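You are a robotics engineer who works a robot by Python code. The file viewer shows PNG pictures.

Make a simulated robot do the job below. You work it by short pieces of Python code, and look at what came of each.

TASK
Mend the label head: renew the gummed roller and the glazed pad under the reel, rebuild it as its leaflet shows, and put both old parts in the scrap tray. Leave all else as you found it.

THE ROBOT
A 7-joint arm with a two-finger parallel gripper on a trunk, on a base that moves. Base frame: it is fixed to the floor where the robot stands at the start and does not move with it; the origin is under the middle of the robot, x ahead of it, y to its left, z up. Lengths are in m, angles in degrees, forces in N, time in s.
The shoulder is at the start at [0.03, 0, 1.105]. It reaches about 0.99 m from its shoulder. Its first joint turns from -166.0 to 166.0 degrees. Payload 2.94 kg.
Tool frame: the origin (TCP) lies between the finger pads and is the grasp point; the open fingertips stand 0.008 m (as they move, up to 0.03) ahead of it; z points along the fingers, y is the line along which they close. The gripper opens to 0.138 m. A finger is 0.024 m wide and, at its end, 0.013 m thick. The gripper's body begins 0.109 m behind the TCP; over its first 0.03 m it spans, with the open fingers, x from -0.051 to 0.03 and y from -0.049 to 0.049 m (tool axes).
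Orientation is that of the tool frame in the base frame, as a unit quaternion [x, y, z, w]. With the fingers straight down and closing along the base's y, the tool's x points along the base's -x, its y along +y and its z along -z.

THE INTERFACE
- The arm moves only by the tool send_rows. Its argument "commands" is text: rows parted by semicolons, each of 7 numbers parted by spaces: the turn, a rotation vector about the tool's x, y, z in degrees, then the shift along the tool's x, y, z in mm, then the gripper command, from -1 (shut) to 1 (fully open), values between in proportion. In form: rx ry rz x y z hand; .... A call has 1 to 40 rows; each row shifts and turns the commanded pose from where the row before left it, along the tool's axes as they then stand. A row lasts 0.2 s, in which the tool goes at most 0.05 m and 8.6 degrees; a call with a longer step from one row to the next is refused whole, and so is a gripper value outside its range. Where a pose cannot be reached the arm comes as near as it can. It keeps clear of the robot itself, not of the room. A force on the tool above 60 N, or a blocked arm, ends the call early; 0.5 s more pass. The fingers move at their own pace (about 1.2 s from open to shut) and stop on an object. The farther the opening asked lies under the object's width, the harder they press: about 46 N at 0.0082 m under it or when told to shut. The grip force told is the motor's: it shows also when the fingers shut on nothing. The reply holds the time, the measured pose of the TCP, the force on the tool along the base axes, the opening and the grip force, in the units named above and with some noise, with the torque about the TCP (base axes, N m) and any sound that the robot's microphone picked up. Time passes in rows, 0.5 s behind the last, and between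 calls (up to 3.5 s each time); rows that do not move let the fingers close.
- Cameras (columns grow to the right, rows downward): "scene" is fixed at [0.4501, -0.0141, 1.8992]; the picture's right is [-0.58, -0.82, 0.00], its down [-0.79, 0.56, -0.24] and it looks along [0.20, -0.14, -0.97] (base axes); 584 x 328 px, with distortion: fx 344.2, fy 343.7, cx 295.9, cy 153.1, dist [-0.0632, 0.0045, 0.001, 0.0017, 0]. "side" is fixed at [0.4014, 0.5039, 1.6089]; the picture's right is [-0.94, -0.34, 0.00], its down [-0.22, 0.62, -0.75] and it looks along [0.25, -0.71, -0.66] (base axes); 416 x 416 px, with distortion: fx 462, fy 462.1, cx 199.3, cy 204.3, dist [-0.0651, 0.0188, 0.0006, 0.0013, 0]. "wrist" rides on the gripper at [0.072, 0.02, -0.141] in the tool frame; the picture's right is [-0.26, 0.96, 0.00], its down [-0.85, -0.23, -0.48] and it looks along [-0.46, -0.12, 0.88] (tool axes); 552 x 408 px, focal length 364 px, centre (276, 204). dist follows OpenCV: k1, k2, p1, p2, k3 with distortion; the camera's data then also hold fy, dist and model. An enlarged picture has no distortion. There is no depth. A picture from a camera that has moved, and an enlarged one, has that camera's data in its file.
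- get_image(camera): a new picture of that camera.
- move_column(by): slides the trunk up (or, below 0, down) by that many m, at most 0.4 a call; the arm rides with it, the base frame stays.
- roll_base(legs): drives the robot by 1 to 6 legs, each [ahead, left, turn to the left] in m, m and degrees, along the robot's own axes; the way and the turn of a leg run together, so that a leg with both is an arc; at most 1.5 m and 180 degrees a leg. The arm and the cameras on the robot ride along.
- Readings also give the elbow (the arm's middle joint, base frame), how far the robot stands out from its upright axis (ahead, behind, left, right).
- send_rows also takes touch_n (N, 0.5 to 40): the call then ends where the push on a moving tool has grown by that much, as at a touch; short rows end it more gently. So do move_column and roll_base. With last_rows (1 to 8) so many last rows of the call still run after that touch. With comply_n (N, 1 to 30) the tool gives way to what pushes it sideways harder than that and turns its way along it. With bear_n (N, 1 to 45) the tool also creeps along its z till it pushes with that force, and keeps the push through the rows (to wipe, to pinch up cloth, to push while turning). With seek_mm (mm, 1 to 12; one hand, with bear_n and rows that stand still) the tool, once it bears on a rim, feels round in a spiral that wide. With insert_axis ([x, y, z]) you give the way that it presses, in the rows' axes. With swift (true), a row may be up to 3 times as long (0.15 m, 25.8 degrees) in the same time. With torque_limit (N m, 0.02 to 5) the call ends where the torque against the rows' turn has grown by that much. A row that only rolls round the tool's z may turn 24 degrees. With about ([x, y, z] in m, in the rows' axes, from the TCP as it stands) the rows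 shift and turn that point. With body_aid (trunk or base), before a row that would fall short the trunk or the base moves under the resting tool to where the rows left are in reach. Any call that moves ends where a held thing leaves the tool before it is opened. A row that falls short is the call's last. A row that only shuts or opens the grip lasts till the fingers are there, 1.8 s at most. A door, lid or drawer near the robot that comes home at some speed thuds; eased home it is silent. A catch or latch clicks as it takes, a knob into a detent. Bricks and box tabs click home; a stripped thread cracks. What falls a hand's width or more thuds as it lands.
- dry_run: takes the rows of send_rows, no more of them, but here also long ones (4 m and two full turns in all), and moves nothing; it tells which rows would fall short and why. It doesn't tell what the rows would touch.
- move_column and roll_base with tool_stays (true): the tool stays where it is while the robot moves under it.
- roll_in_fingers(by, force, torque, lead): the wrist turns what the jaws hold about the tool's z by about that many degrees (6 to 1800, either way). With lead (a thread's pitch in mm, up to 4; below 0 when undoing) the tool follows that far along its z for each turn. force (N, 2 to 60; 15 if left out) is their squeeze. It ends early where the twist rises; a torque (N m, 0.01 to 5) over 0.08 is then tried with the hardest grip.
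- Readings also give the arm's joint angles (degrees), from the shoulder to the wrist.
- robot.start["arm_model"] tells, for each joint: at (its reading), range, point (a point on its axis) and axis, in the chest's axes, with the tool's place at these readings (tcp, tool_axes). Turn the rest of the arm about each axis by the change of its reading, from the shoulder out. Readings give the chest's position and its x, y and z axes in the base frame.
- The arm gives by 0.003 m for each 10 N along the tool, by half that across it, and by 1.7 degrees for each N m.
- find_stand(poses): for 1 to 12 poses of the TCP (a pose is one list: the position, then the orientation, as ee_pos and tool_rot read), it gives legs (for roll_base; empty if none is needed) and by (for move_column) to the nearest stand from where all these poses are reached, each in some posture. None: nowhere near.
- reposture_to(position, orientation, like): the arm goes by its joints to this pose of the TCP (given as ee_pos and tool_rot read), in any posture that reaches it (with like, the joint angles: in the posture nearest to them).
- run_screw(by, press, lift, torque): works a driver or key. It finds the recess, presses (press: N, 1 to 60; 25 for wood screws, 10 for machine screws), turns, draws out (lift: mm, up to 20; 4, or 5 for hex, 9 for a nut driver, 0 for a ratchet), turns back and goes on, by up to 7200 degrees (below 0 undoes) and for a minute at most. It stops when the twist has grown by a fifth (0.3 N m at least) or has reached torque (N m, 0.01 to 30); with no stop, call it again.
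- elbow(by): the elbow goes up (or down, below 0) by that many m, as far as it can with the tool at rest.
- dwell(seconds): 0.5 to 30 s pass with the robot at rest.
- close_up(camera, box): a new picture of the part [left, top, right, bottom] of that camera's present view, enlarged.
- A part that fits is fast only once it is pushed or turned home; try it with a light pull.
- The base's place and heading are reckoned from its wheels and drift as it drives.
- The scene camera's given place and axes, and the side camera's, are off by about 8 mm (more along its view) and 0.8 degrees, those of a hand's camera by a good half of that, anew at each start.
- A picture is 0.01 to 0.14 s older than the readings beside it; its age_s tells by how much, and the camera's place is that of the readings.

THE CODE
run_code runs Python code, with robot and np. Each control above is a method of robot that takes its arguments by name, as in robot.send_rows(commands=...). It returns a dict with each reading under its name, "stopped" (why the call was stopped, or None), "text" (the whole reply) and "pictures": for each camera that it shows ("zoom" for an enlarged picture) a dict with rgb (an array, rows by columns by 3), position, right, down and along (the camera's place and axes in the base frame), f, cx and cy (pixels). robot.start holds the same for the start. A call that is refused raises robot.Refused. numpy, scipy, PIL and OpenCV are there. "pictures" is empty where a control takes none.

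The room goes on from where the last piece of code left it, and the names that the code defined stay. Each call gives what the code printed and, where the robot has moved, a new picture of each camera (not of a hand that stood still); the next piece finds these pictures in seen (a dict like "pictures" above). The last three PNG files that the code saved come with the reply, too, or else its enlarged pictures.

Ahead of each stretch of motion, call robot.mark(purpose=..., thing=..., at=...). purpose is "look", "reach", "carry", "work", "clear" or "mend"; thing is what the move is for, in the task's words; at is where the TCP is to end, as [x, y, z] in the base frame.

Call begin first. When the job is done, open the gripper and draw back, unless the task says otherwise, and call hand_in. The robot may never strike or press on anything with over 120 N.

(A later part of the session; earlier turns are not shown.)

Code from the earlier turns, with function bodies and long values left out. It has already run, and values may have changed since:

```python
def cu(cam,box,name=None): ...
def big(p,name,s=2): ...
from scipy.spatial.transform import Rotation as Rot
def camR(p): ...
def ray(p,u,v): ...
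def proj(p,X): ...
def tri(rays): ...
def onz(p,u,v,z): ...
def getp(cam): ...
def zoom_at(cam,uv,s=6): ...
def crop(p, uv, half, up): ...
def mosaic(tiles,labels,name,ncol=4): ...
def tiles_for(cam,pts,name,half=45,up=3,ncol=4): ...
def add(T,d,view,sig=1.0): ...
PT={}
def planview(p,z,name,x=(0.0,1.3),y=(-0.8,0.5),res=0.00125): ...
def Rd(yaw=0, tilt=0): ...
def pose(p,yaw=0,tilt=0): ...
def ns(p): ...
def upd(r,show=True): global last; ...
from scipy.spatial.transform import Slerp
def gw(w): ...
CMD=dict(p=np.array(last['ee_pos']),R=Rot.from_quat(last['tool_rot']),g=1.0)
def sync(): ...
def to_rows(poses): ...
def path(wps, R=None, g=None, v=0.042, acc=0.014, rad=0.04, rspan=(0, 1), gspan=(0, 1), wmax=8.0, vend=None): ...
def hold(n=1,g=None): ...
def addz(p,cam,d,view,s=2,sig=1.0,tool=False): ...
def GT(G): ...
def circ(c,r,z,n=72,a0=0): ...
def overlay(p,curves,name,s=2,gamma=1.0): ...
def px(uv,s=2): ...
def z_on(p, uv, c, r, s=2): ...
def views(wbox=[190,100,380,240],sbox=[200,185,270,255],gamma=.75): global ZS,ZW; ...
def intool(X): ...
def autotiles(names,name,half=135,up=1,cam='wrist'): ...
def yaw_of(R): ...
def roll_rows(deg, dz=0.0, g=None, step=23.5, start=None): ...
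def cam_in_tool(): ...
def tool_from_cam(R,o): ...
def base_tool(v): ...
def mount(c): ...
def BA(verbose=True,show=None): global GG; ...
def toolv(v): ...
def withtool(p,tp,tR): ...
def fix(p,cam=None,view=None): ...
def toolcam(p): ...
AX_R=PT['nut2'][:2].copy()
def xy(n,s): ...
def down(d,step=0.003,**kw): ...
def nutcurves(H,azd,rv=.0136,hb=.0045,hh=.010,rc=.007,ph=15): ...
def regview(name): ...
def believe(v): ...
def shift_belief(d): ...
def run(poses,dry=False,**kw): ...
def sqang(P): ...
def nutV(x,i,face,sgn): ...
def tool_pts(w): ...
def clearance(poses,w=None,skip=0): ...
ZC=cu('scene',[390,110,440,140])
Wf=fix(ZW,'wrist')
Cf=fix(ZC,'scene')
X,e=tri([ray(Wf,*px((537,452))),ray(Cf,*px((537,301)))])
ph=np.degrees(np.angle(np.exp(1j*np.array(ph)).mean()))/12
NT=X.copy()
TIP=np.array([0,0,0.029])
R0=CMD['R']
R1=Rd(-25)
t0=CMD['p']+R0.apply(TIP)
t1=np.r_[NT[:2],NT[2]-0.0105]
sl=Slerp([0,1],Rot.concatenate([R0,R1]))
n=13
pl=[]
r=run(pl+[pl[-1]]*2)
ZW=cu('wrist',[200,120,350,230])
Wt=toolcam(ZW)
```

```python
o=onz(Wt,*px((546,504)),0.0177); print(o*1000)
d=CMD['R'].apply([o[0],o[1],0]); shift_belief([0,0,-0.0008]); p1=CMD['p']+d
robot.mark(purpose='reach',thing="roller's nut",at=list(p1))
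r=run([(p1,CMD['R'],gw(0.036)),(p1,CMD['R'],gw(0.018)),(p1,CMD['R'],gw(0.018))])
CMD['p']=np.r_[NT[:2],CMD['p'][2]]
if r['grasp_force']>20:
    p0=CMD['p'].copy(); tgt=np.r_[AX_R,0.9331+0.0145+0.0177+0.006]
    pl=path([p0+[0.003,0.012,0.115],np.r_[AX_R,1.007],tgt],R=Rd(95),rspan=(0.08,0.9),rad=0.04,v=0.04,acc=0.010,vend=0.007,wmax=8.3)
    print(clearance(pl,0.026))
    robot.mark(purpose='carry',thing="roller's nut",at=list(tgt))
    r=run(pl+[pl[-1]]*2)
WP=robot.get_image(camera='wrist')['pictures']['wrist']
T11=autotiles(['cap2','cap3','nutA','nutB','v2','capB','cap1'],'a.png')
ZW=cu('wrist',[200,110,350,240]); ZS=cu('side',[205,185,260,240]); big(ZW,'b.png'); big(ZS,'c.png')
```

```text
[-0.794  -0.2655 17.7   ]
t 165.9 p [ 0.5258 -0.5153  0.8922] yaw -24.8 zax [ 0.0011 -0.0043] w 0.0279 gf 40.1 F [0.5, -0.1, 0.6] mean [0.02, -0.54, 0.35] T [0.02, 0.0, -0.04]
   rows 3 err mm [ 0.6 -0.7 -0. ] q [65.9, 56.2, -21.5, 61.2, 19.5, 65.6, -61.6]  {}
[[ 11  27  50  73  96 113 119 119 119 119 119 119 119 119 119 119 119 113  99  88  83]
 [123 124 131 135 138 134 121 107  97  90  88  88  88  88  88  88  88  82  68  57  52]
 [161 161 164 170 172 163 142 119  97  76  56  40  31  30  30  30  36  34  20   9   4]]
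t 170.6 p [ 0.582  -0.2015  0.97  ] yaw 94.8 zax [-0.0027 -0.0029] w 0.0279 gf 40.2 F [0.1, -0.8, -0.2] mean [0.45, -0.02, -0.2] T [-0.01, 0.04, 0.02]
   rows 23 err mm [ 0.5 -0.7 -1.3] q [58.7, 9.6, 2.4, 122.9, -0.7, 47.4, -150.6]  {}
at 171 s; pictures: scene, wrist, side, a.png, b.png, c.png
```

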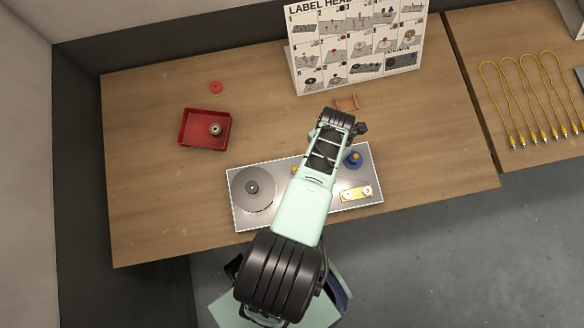

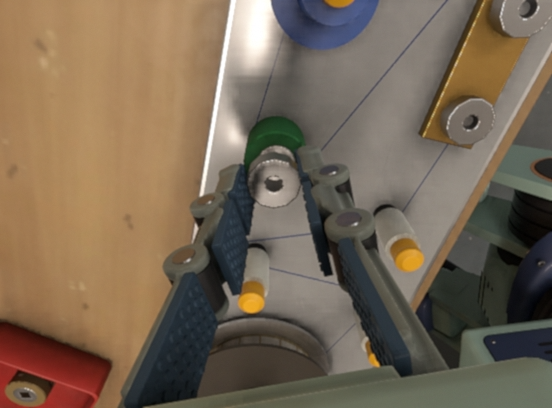

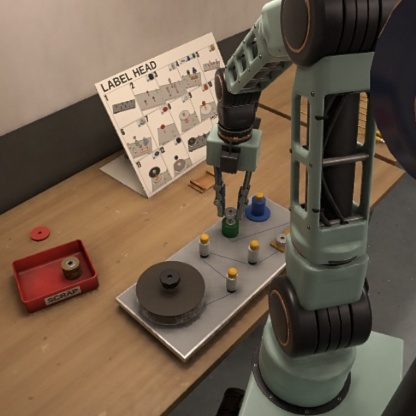

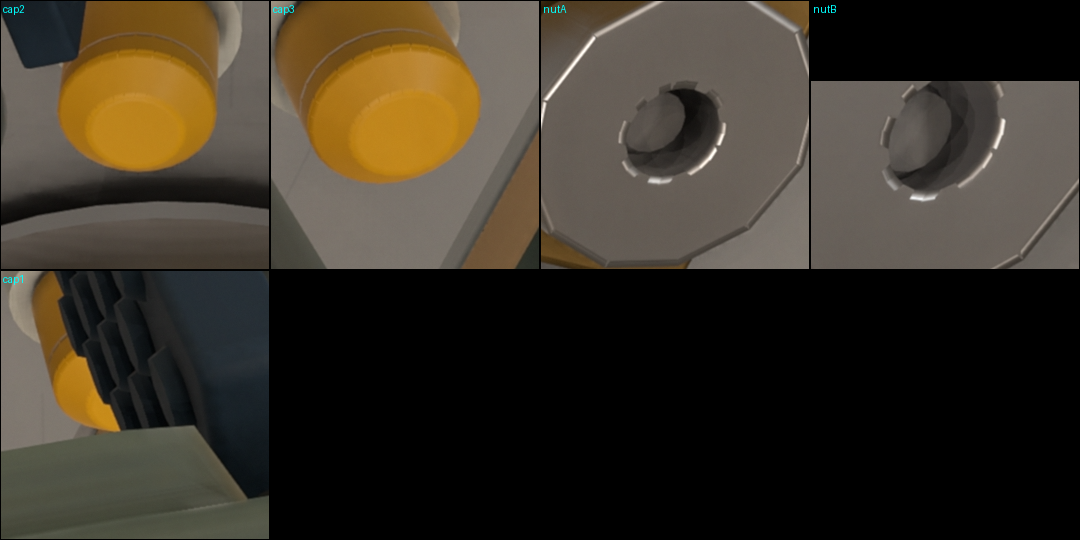

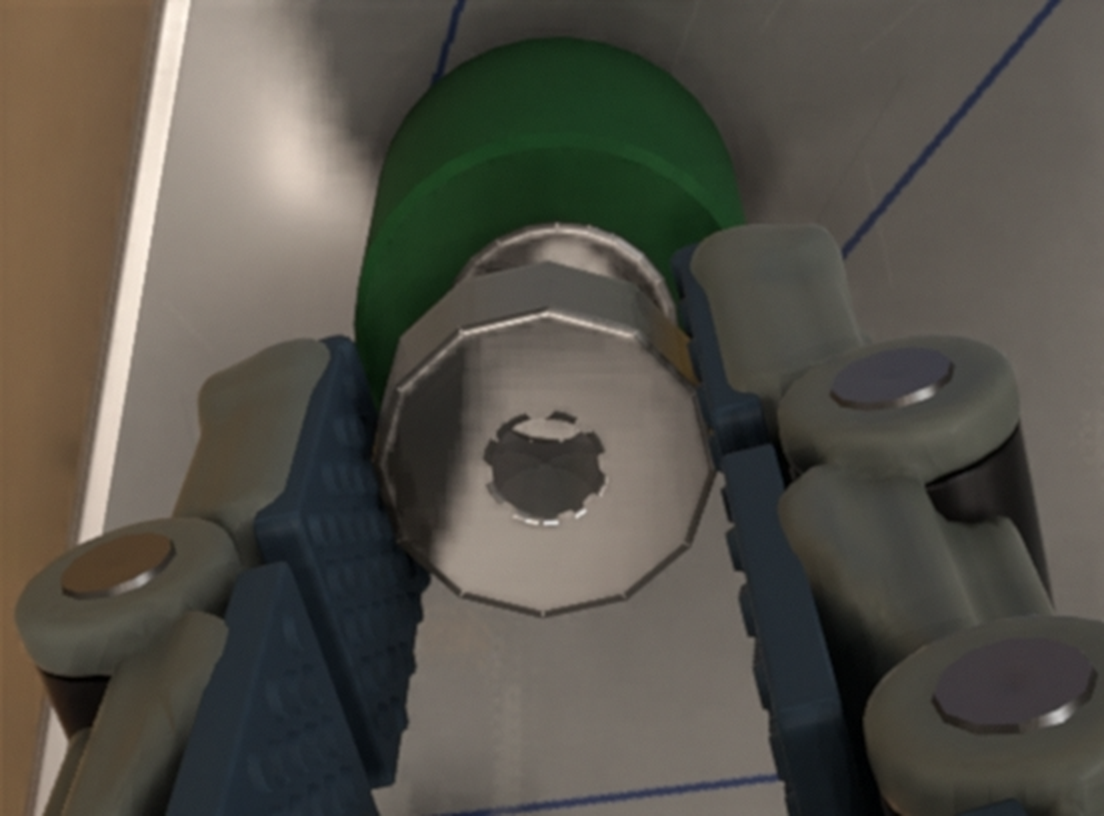

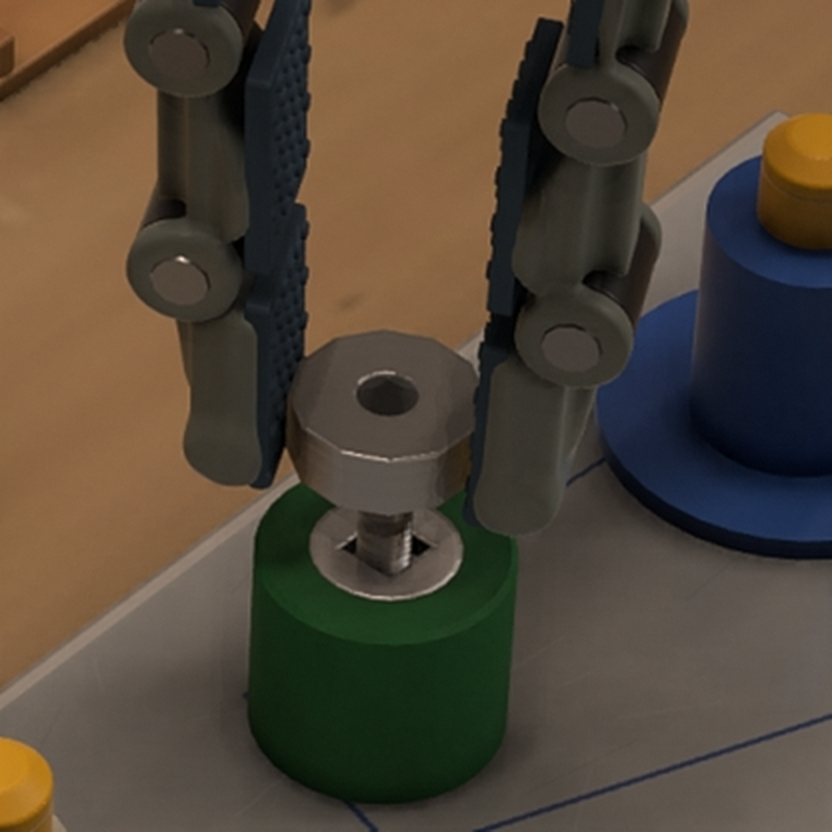

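```python
regview('w11')
add(T11,dict(cap2=(136,131),cap3=(405,131),nutA=(672,132),nutB=(943,131)),'w11',sig=1.5)
addz(ZW,'wrist',{'n3':(545,468)},'w11',sig=1.5); addz(ZS,'side',{'n3':(387,395)},'side'); PT['n3']=np.r_[AX_R,0.952]
BA(show=['stud','n3','nut','nut2'])
p,R=toolv('w11'); print(p,R[:,2],'nut in tool',R.T@(PT['n3']-p)*1000)
print('bottom centre',PT['n3']+R[:,2]*0.0145, 'axis',AX_R)
```

```text
cost 29.98600874962971 152 G [ 0.0018  0.0012 -0.0002]
scene [1.4739 3.922  1.7518] [ 0.2736 -0.1502  0.0812] sd [2.0208 2.6801 1.4199]
side [ 5.7961  2.3435 -0.1524] [ 0.0779 -0.107   0.1108] sd [1.804  1.9868 1.5745]
wrist [-0.3543 -1.305  -7.9668] [-0.1577  0.3126 -0.17  ] sd [0.1881 0.3198 0.5119]
nut [ 0.5814 -0.2009  0.9375] [0.1938 0.2279 0.3906]
nut2 [ 0.5814 -0.2008  0.9428] [0.206  0.2262 0.4333]
stud [ 0.5817 -0.2009  0.9332] [0.3825 0.5189 0.7526]
n3 [ 0.5825 -0.2017  0.952 ] [0.2287 0.2846 0.5067]
[ 0.5825 -0.2012  0.9711] [-0.0023 -0.0022 -1.    ] nut in tool [ 0.4612 -0.0713 19.076 ]
bottom centre [ 0.5825 -0.2017  0.9375] axis [ 0.5815 -0.2008]
at 171 s; pictures: none, as the robot has not moved
```

```python
CMD['p']=p.copy(); off=PT['n3'][:2]-p[:2]; c=AX_R-off
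robot.mark(purpose='carry',thing="roller's nut",at=list(np.r_[c,0.9625]))
zs=np.arange(0.9700,0.9575,-0.0012)
r=run([(np.r_[c,z],CMD['R'],CMD['g']) for z in zs],touch_n=4)
ZW=cu('wrist',[200,110,350,240]); ZS=cu('side',[205,185,260,240]); big(ZW,'b.png'); overlay(fix(ZS,'side'),[circ(AX_R,.0042,0.9375),circ(AX_R,.0042,0.9428)],'c.png')
```

```text
t 173.2 p [ 0.5823 -0.2005  0.9623] yaw 94.8 zax [ 0.0001 -0.0028] w 0.0279 gf 40.1 F [0.4, 0.3, 0.9] mean None T [0.01, 0.01, 0.01]
   rows 11 err mm [ 0.8 -0.2  0. ] q [58.7, 10.3, 2.3, 123.8, -0.7, 45.8, -150.7] STOP: stopped in row 11: the force on the tool changed by as much as was asked; the commanded pose now lies on the row's line, as far along as the tool got {}
at 173 s; pictures: scene, wrist, side, b.png, c.png
```

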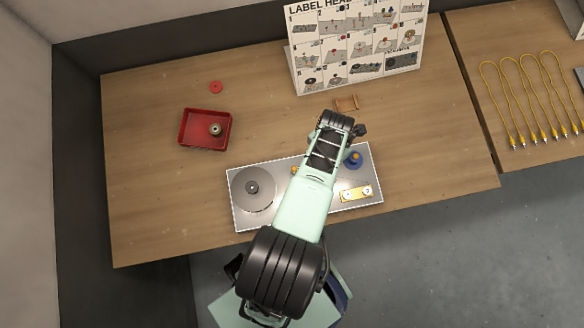

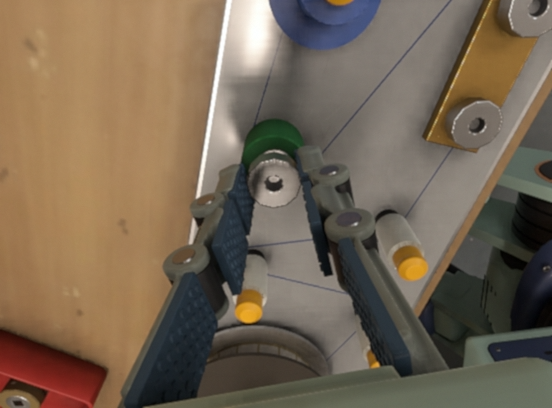

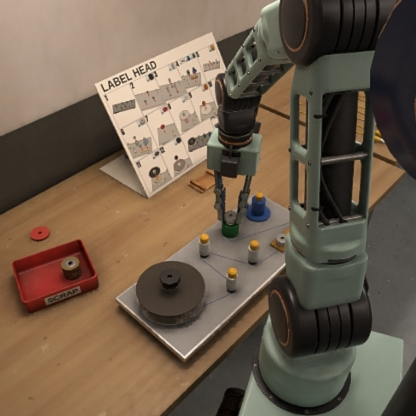

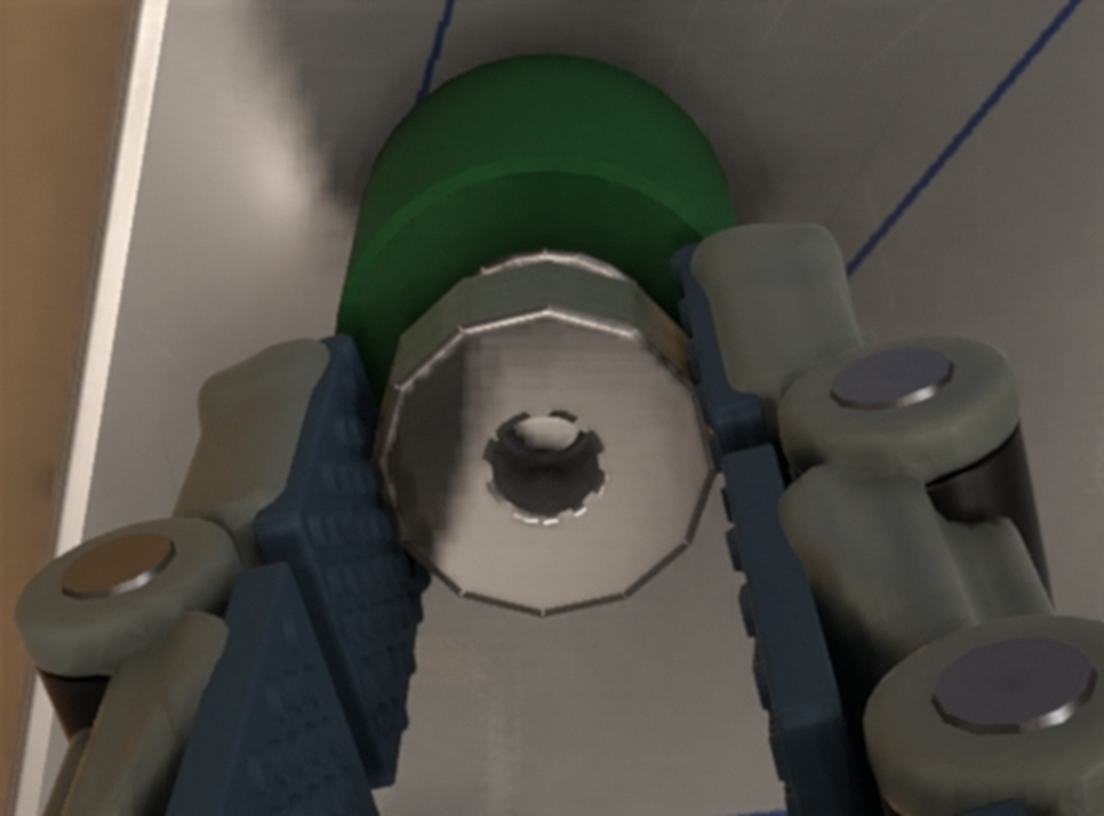

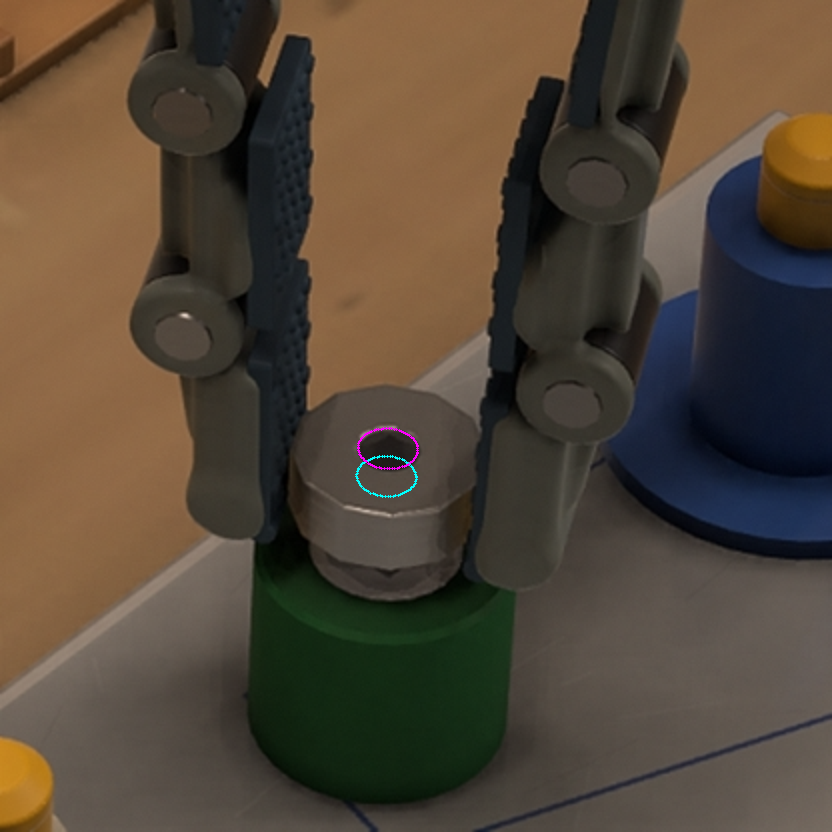

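```python
def screw_rows(axis,deg,dz,g,start,off=(0,0),step=23.5,ramp=12):
    p,R,_=start; n=1
    while True:
        k=np.arange(n); st=np.minimum(step,np.minimum(ramp*(k+1),ramp*(n-k)))
        if st.sum()>=abs(deg): break
        n+=1
    out=[]
    for u in np.cumsum(st)/st.sum():
        S=R*Rot.from_euler('z',deg*u,degrees=True); o=S.apply([off[0],off[1],0])
        out.append((np.r_[axis-o[:2],p[2]+dz*u],S,g))
    return out
robot.mark(purpose='work',thing="roller's nut",at=list(np.r_[AX_R,0.961]))
pl=[(CMD['p']+[0,0,-0.001],CMD['R'],CMD['g'])]
pl+=screw_rows(AX_R,300,-0.00104,CMD['g'],pl[-1],off=(0.00045,0)); pl+=[pl[-1]]*2
try: r=run(pl,torque_limit=0.3)
except robot.Refused as e: print('refused',e)
ZW=cu('wrist',[200,110,350,240]); ZS=cu('side',[205,185,260,240]); big(ZW,'b.png'); overlay(fix(ZS,'side'),[circ(AX_R,.0042,0.9375),circ(AX_R,.0042,0.9428)],'c.png')
```

```text
t 176.8 p [ 0.582  -0.2006  0.9606] yaw 154.8 zax [ 0.002  -0.0004] w 0.0279 gf 40.2 F [0.7, 0.5, 3.9] mean [0.3, -0.25, 3.06] T [0.05, 0.0, 0.02]
   rows 17 err mm [0.9 0.  0.3] q [22.1, 13.0, -38.0, 123.9, 11.1, 46.2, 138.1]  {}
at 177 s; pictures: scene, wrist, side, b.png, c.png
```

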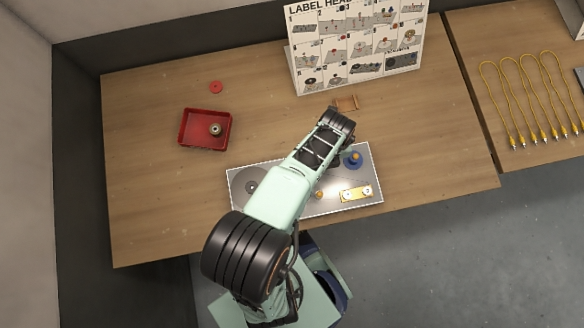

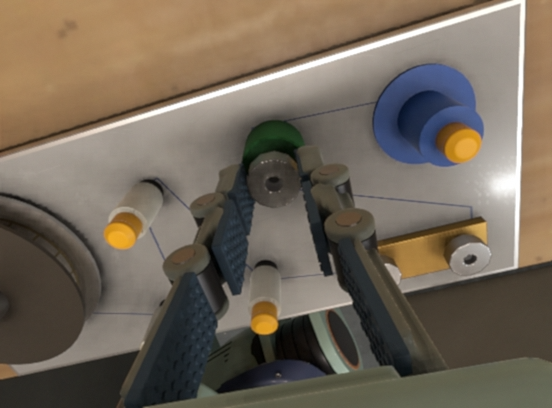

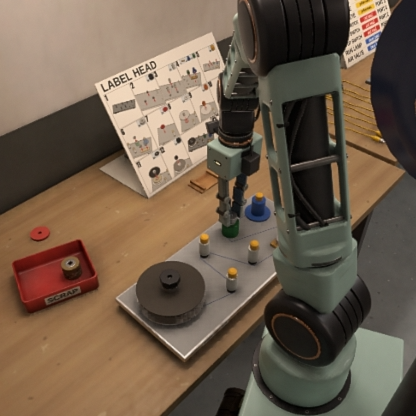

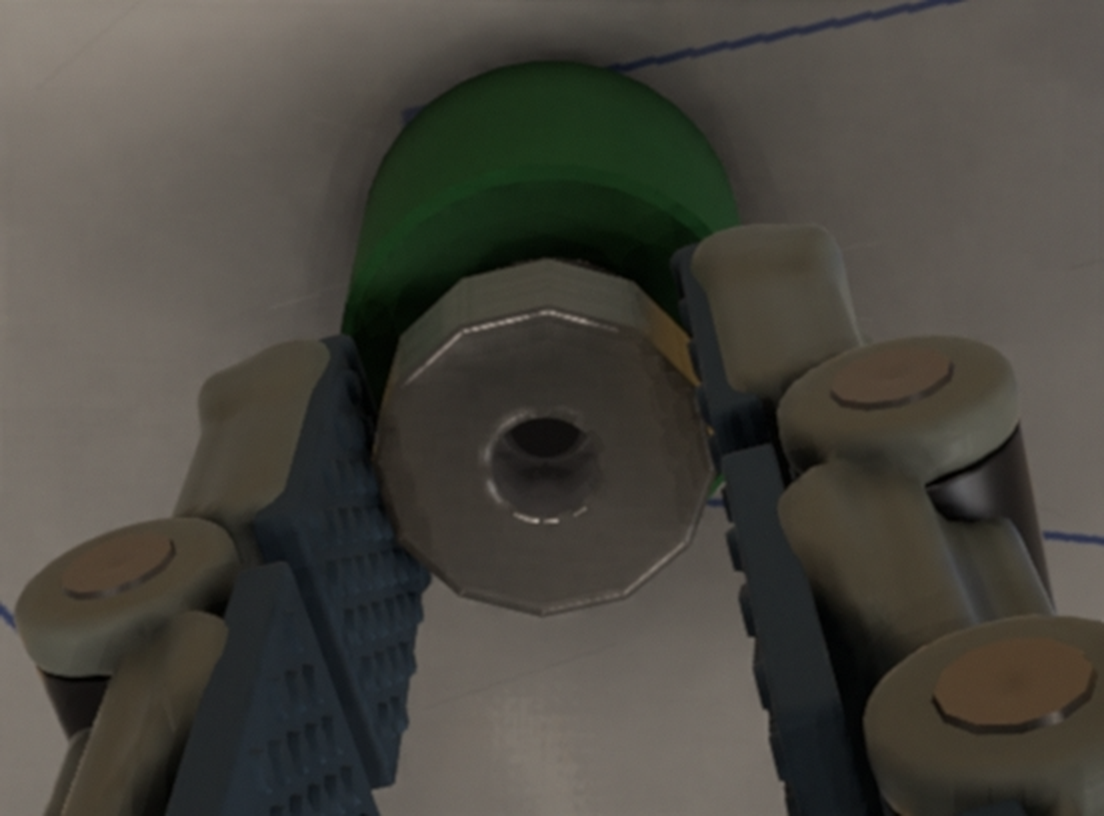

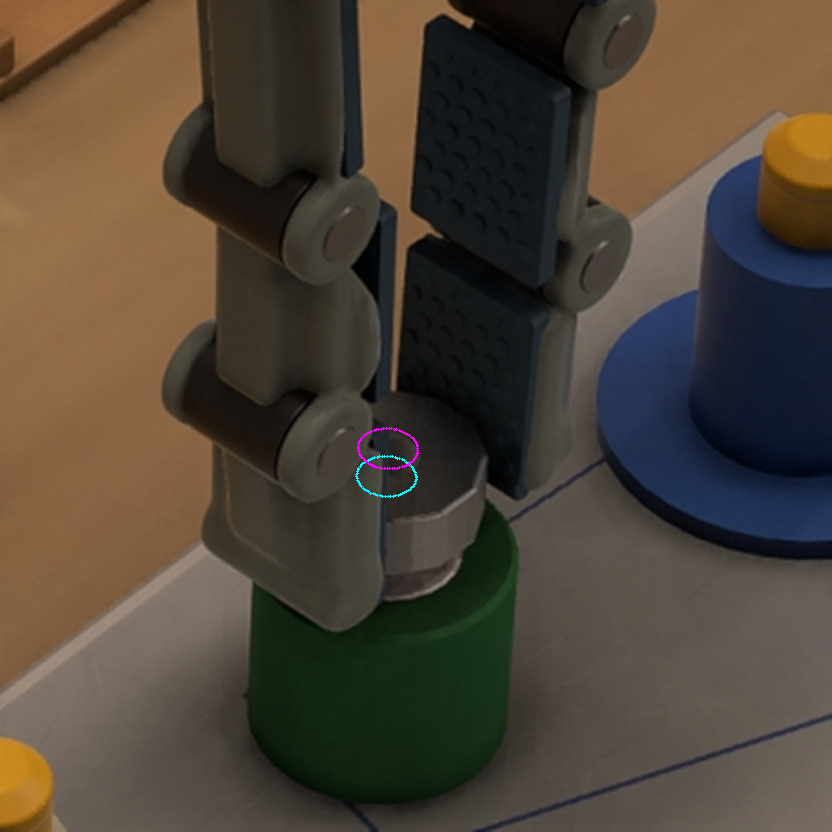

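```python
def stroke(axis,deg,pitch,wopen,wgrip,back=300,tl=0.25,**kw):
    sg=np.sign(deg)
    pl=hold(1,gw(wopen)); pl+=screw_rows(axis,-sg*back,0,gw(wopen),pl[-1]); pl+=[(pl[-1][0],pl[-1][1],gw(wgrip))]
    r=run(pl)
    if r['stopped']: return r
    return run(screw_rows(axis,deg,-deg/360*pitch,gw(wgrip),hold(1)[0],**kw),torque_limit=tl)
shift_belief([0.0004,0,0])
robot.mark(purpose='work',thing="roller's nut",at=list(np.r_[AX_R,0.957]))
for i in range(3):
    r=stroke(AX_R,300,0.00125,0.037,0.020)
    if r['stopped']: break
ZW=cu('wrist',[200,110,350,240]); ZS=cu('side',[205,185,260,240]); big(ZW,'b.png'); overlay(fix(ZS,'side'),[circ(AX_R,.0135,0.9375)],'c.png')
```

```text
t 181.6 p [ 0.5821 -0.2007  0.9599] yaw 94.9 zax [ 0.0043 -0.0012] w 0.0271 gf 28.2 F [-0.1, 0.2, -0.8] mean None T [0.02, 0.01, 0.01]
   rows 16 err mm [ 0.6  0.1 -0.4] q [57.5, 10.5, 0.9, 124.0, 0.1, 45.3, -151.7]  {}
t 184.8 p [ 0.5826 -0.201   0.9594] yaw 154.8 zax [ 0. -0.] w 0.026 gf 27.2 F [1.9, 3.0, -0.8] mean None T [-0.02, 0.02, 0.04]
   rows 14 err mm [ 1.1 -0.2  0.2] q [21.6, 13.5, -38.7, 123.8, 11.7, 46.2, 137.6]  {}
t 189.1 p [ 0.5828 -0.2012  0.9596] yaw 95.1 zax [-0.0013 -0.0015] w 0.0278 gf 36.0 F [2.7, -0.8, 0.0] mean None T [-0.01, 0.04, 0.01]
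   rows 16 err mm [ 1.3 -0.4  0.4] q [57.6, 10.7, 1.1, 123.9, -0.4, 45.3, -151.3]  {}
t 192.3 p [ 0.5832 -0.2011  0.9588] yaw 154.9 zax [ 0.0039 -0.0009] w 0.0278 gf 34.9 F [2.3, 2.3, 0.6] mean None T [-0.01, -0.01, 0.0]
   rows 14 err mm [ 1.7 -0.3  0.6] q [21.3, 13.5, -39.1, 124.1, 12.2, 45.8, 137.0]  {}
t 196.7 p [ 0.5818 -0.201   0.9573] yaw 94.9 zax [0.0028 0.0001] w 0.0278 gf 35.0 F [4.0, -0.6, -0.1] mean None T [0.01, -0.16, 0.04]
   rows 16 err mm [ 0.3 -0.2 -0.9] q [58.0, 10.9, 1.3, 124.1, 0.0, 44.9, -151.7]  {}
t 199.8 p [ 0.5816 -0.2004  0.9556] yaw 154.6 zax [ 0.003  -0.0048] w 0.0278 gf 35.2 F [1.7, 1.2, 1.5] mean None T [0.05, -0.06, 0.0]
   rows 14 err mm [ 0.1  0.4 -1.5] q [21.1, 13.9, -39.4, 124.2, 12.6, 45.5, 136.8]  {}
at 200 s; pictures: scene, wrist, side, b.png, c.png
```

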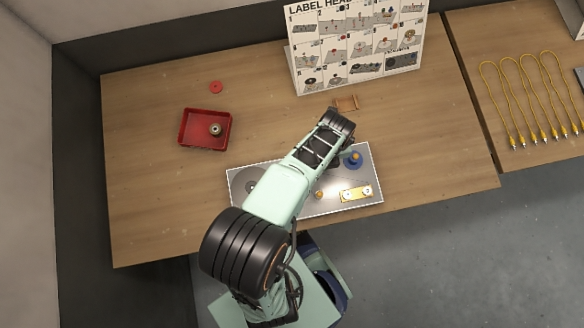

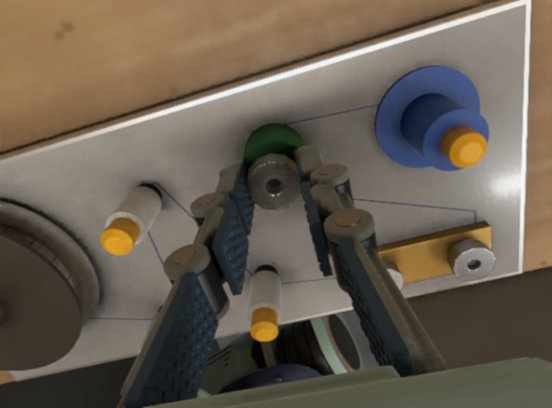

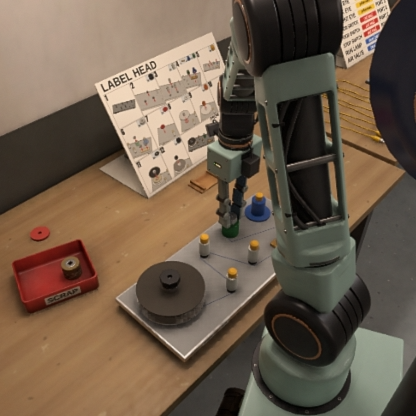

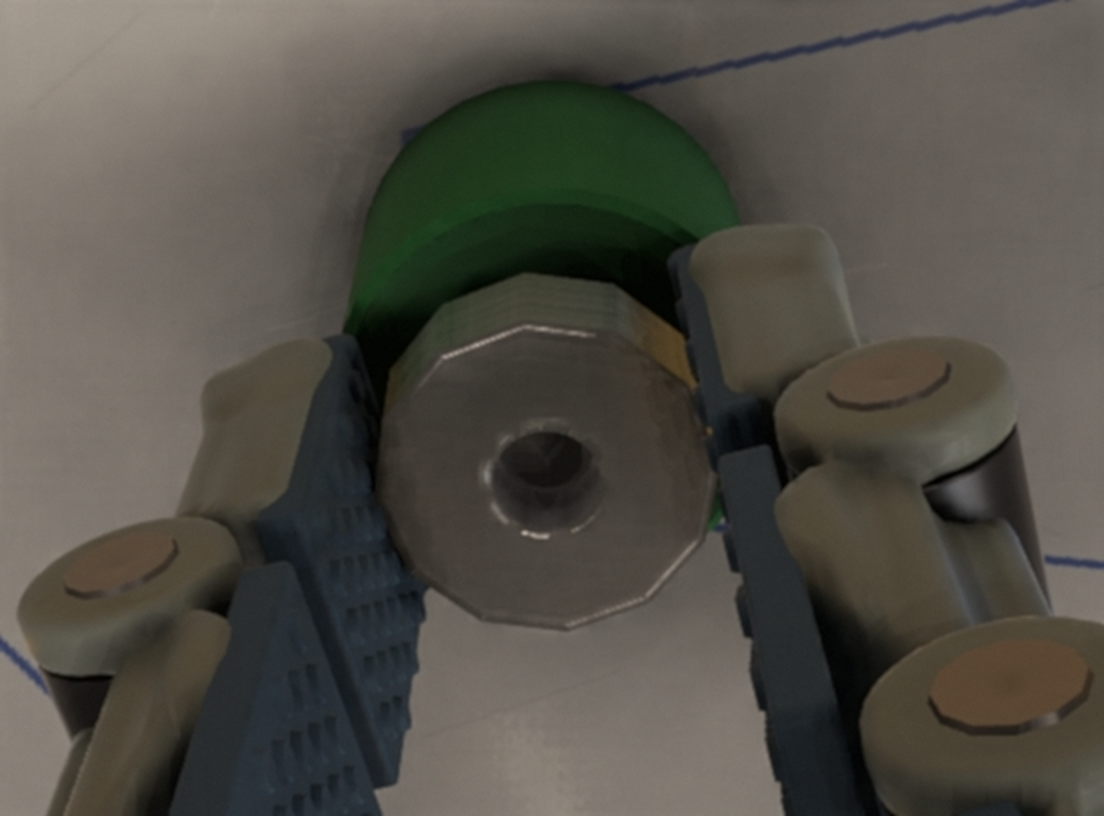

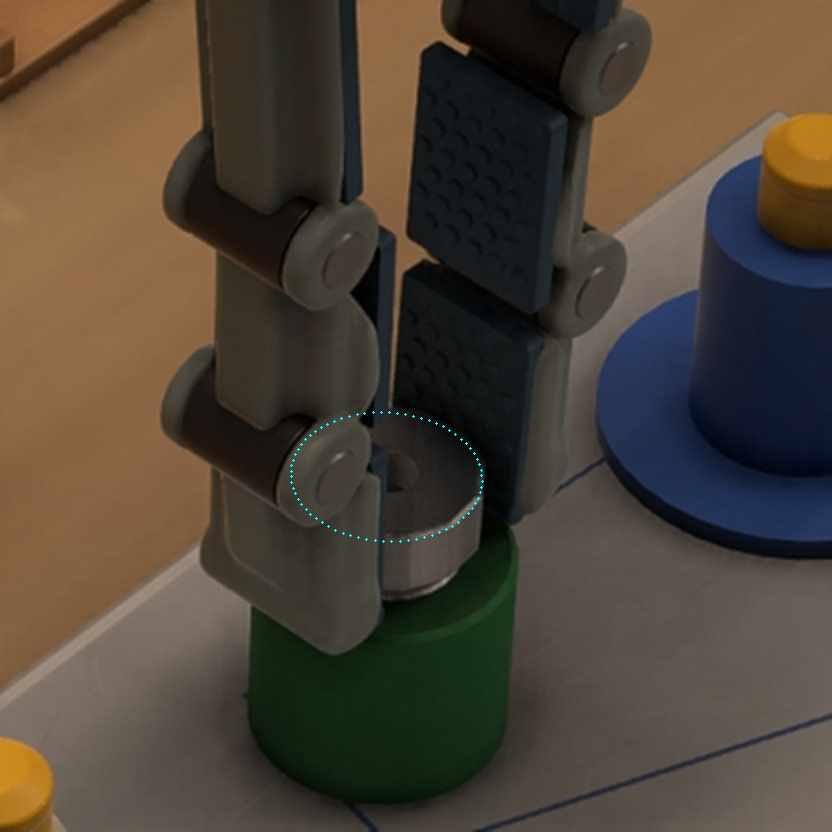

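```python
shift_belief([0.0002,0,-0.0004]); CMD['p'][2]=CMD['p'][2]
r=stroke(AX_R,170,0.00125,0.037,0.020,tl=0.2)
r=upd(robot.roll_in_fingers(by=360,force=20,torque=0.5,lead=1.25)); print(r['text'][-400:])
ZW=cu('wrist',[200,110,350,240]); ZS=cu('side',[205,185,260,240]); big(ZW,'b.png'); overlay(fix(ZS,'side'),[circ(AX_R,.0135,0.9375),circ(AX_R,.0042,0.9375)],'c.png')
```

```text
t 204.1 p [ 0.5816 -0.2008  0.9561] yaw 95.1 zax [ 0.0043 -0.0012] w 0.0262 gf 26.8 F [3.9, 0.9, -0.1] mean None T [0.0, 0.02, 0.04]
   rows 16 err mm [ 0.1  0.  -0.6] q [58.1, 11.0, 1.5, 124.2, -0.2, 44.6, -151.6]  {}
t 206.3 p [ 0.5815 -0.2     0.9555] yaw -75.2 zax [-0.0012 -0.0016] w 0.0262 gf 26.4 F [2.1, 0.9, 0.5] mean None T [0.08, 0.05, 0.04]
   rows 9 err mm [-0.   0.8 -0.6] q [39.5, 11.6, -18.7, 124.2, 5.1, 44.9, 13.9]  {}
t 220.2 p [ 0.5821 -0.1996  0.9543] yaw -156.7 z-axis [ 0.0004 -0.002  -1.    ] w 0.0398 gf 0.1 F [0.1, 0.2, 0.8] T [-0.01, 0.01, 0.03] stop the twist at the wrist rose to the torque asked for
   q [27.0, 13.2, -32.3, 124.3, 9.8, 44.8, 90.9] chest [0.3462, 0.1117, 1.1058] {'mean force': [0.27, 0.21, -0.14], 'fingers rolled': 95.0, 'strokes': 3}
.2, -32.3, 124.3, 9.8, 44.8, 90.9]
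elbow: [0.4628, 0.0437, 1.4503]
trunk travel left (down, up): [-0.326, 0.128]
robot x, y, heading: [0.345, 0.1097, 0.0]
stands out: [0.333, 0.283, 0.283, 0.367]
chest position: [0.3462, 0.1117, 1.1058]
chest axes: [[1.0, 0.0008, 0.0], [-0.0008, 1.0, 0.0], [0.0, 0.0, 1.0]]
fingers rolled: 95.0
strokes: 3
stopped: the twist at the wrist rose to the torque asked for
at 220 s; pictures: scene, wrist, side, b.png, c.png
```

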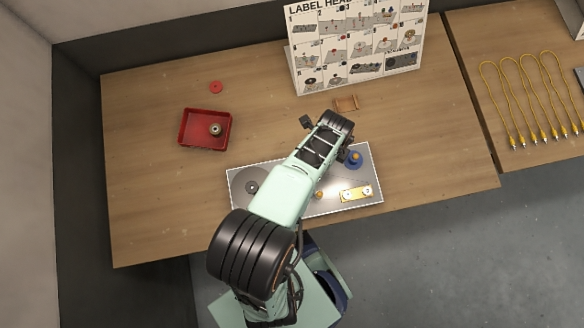

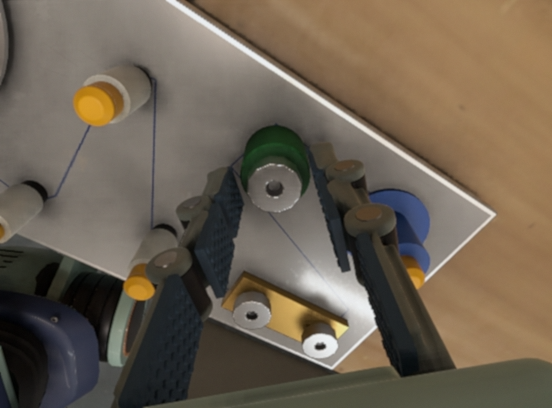

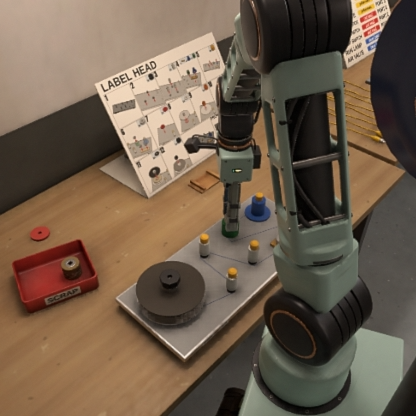

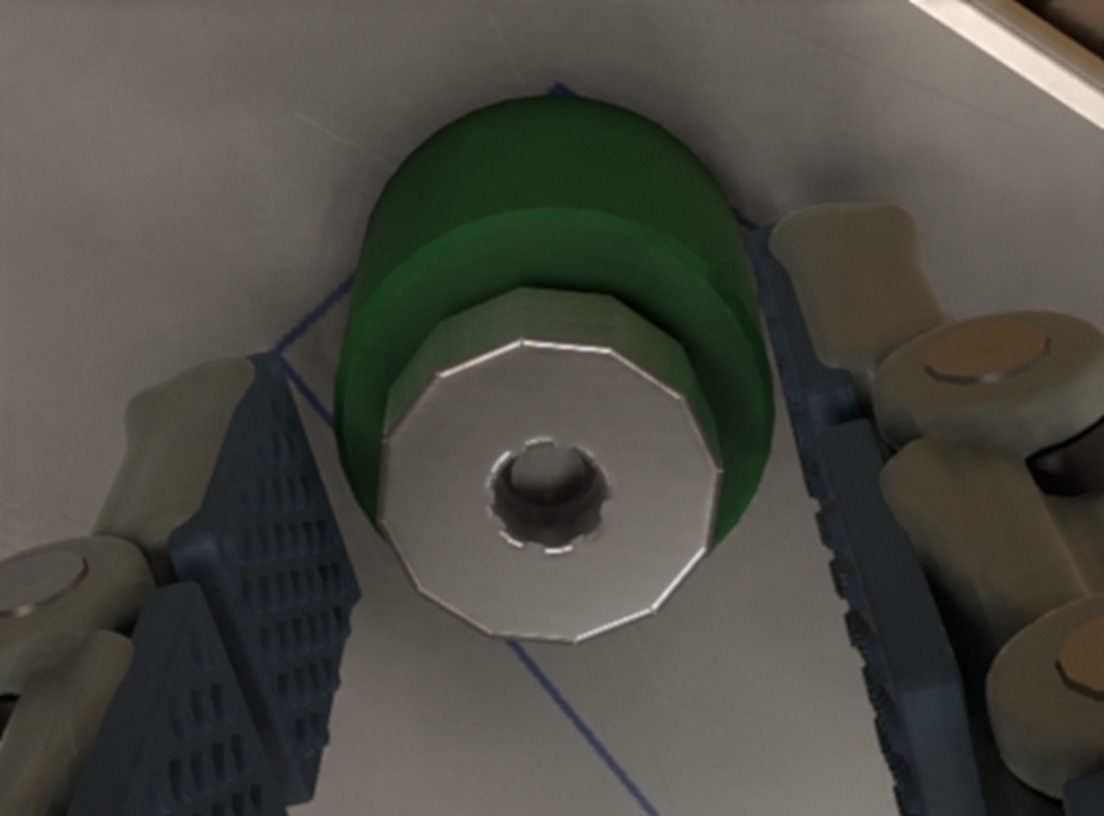

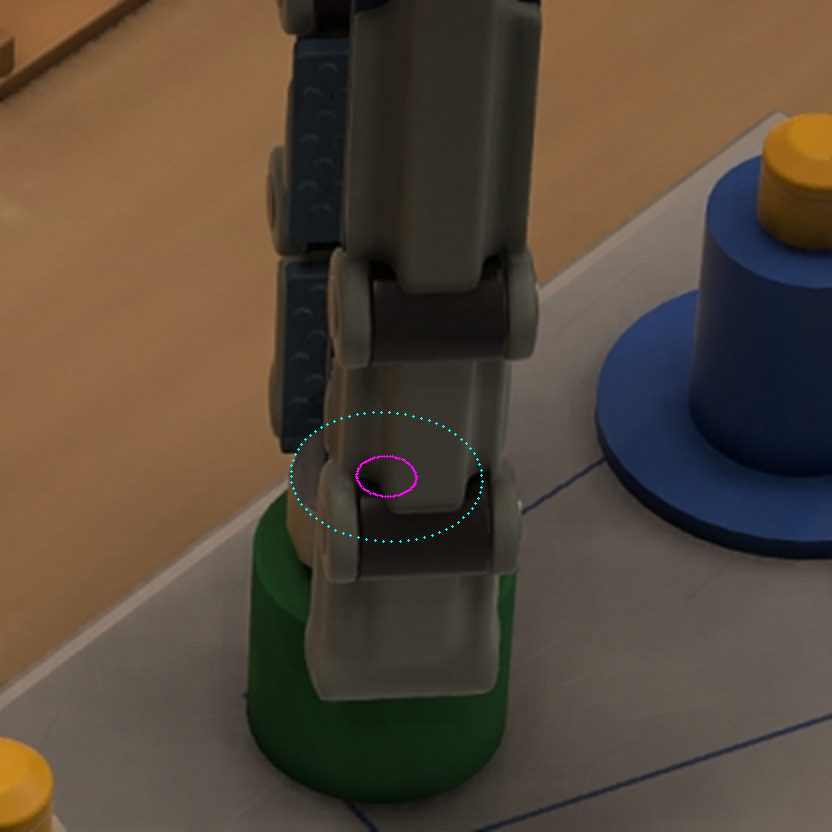

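```python
K=PT['knob'].copy(); print(K)
ZS=cu('side',[125,245,225,345]); ZC=cu('scene',[210,160,300,215]); Sf=fix(ZS,'side'); Cf=fix(ZC,'scene')
for uv in [(378,196),(437,211),(461,260),(436,308),(372,324),(312,309),(289,260),(315,213)]:
    d=onz(Sf,*px(uv),K[2])-K; print('%.2f %.1f'%(np.hypot(*d[:2])*1000,np.degrees(np.arctan2(d[1],d[0]))%45),end=' | ')
print('\nknob low',z_on(Sf,(373,362),K,.019),'hub bottom',z_on(Sf,(380,400),K,.016),'flange',z_on(Sf,(385,586),K,.065),'low flange',z_on(Sf,(390,664),K,.065))
cs=[circ(K,.019,K[2]),circ(K,.016,0.923),circ(K,.065,0.923),circ(K,.065,0.897)]
overlay(Sf,cs,'a.png',gamma=.6); overlay(Cf,cs,'b.png',gamma=.8)
```

```text
[0.6351 0.0081 0.9541]
17.99 19.4 | 19.16 19.7 | 19.38 17.9 | 20.12 20.2 | 18.54 21.5 | 19.20 23.1 | 18.70 21.4 | 18.95 21.3 | 
knob low 0.9416116167601698 hub bottom 0.924380514163674 flange 0.9235965131601954 low flange 0.8948566270723854
at 220 s; pictures: a.png, b.png
```

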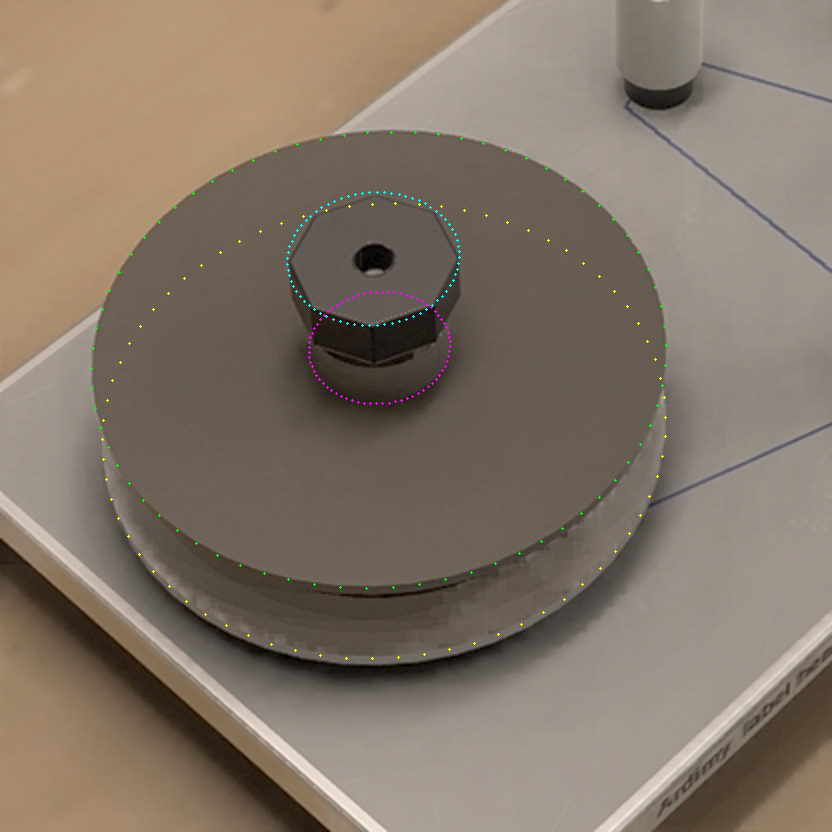

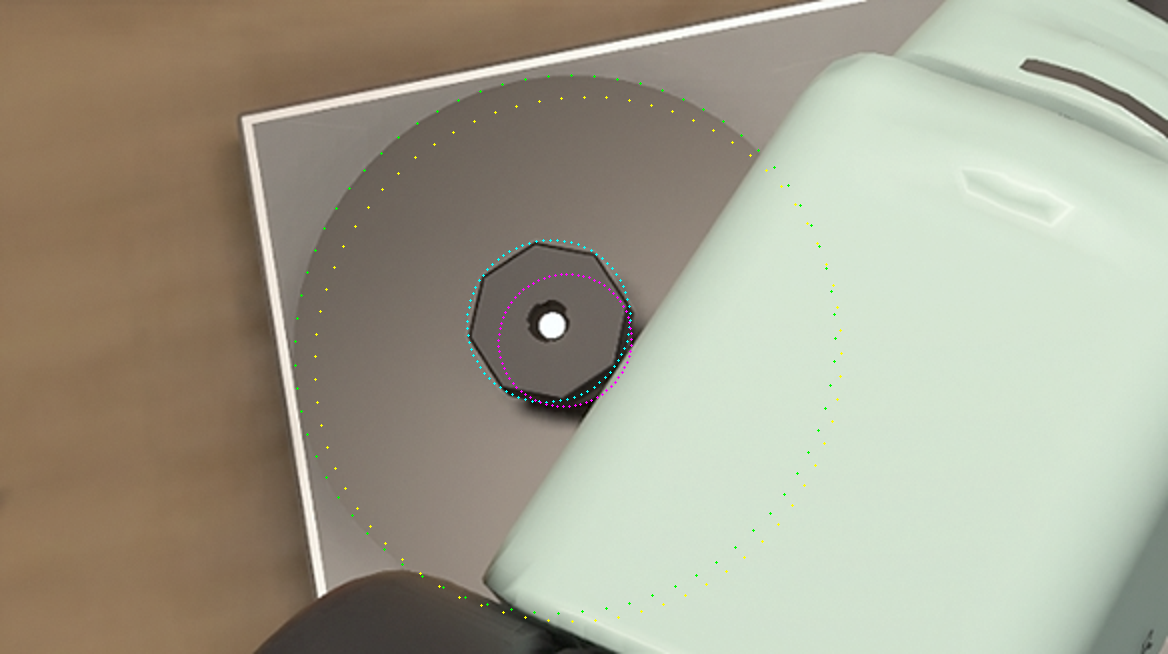

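```python
sync(); CMD['g']=gw(0.04); p0=CMD['p'].copy()
AX_K=K[:2].copy(); tgt=np.r_[AX_K,0.9685]
pl=path([p0+[0,0,0.058],np.r_[AX_K,1.017],tgt],R=Rd(-181.5),g=gw(0.05),rspan=(0.15,0.75),gspan=(0.2,0.6),rad=0.03,v=0.036,acc=0.012,vend=0.007)
print(clearance(pl)); run(pl,dry=True)
robot.mark(purpose='reach',thing="reel's knob",at=list(tgt))
r=run(pl+[pl[-1]]*2)
WP=robot.get_image(camera='wrist')['pictures']['wrist']
T12=autotiles(['knob','cap1','cap2','cap3','c_ul','c_ll','nut','nutA'],'a.png')
ZW=cu('wrist',[180,110,370,250]); big(ZW,'b.png')
ZS=cu('side',[205,195,260,250]); overlay(fix(ZS,'side'),[circ(AX_R,.0135,0.9375),circ(AX_R,.0042,0.9375)],'c.png')
```

```text
[[ 75  95 122 125 126 127 128 128 116  97  85  81]
 [ 44  64  91  94  95  96  97  97  85  66  54  49]
 [  3  16  43  37  38  38  32  32  20   8   8   8]]
every row is in reach
t 225.5 p [0.6345 0.0066 0.9672] yaw 178.6 zax [-0.0021 -0.006 ] w 0.0495 gf 0.1 F [-0.1, 0.0, 0.1] mean [-0.13, 0.08, -0.18] T [0.01, -0.01, 0.04]
   rows 14 err mm [-0.6 -1.5 -1.3] q [102.9, -16.9, 73.9, 139.5, 22.0, 47.4, 136.5]  {}
at 226 s; pictures: scene, wrist, side, a.png, b.png, c.png
```

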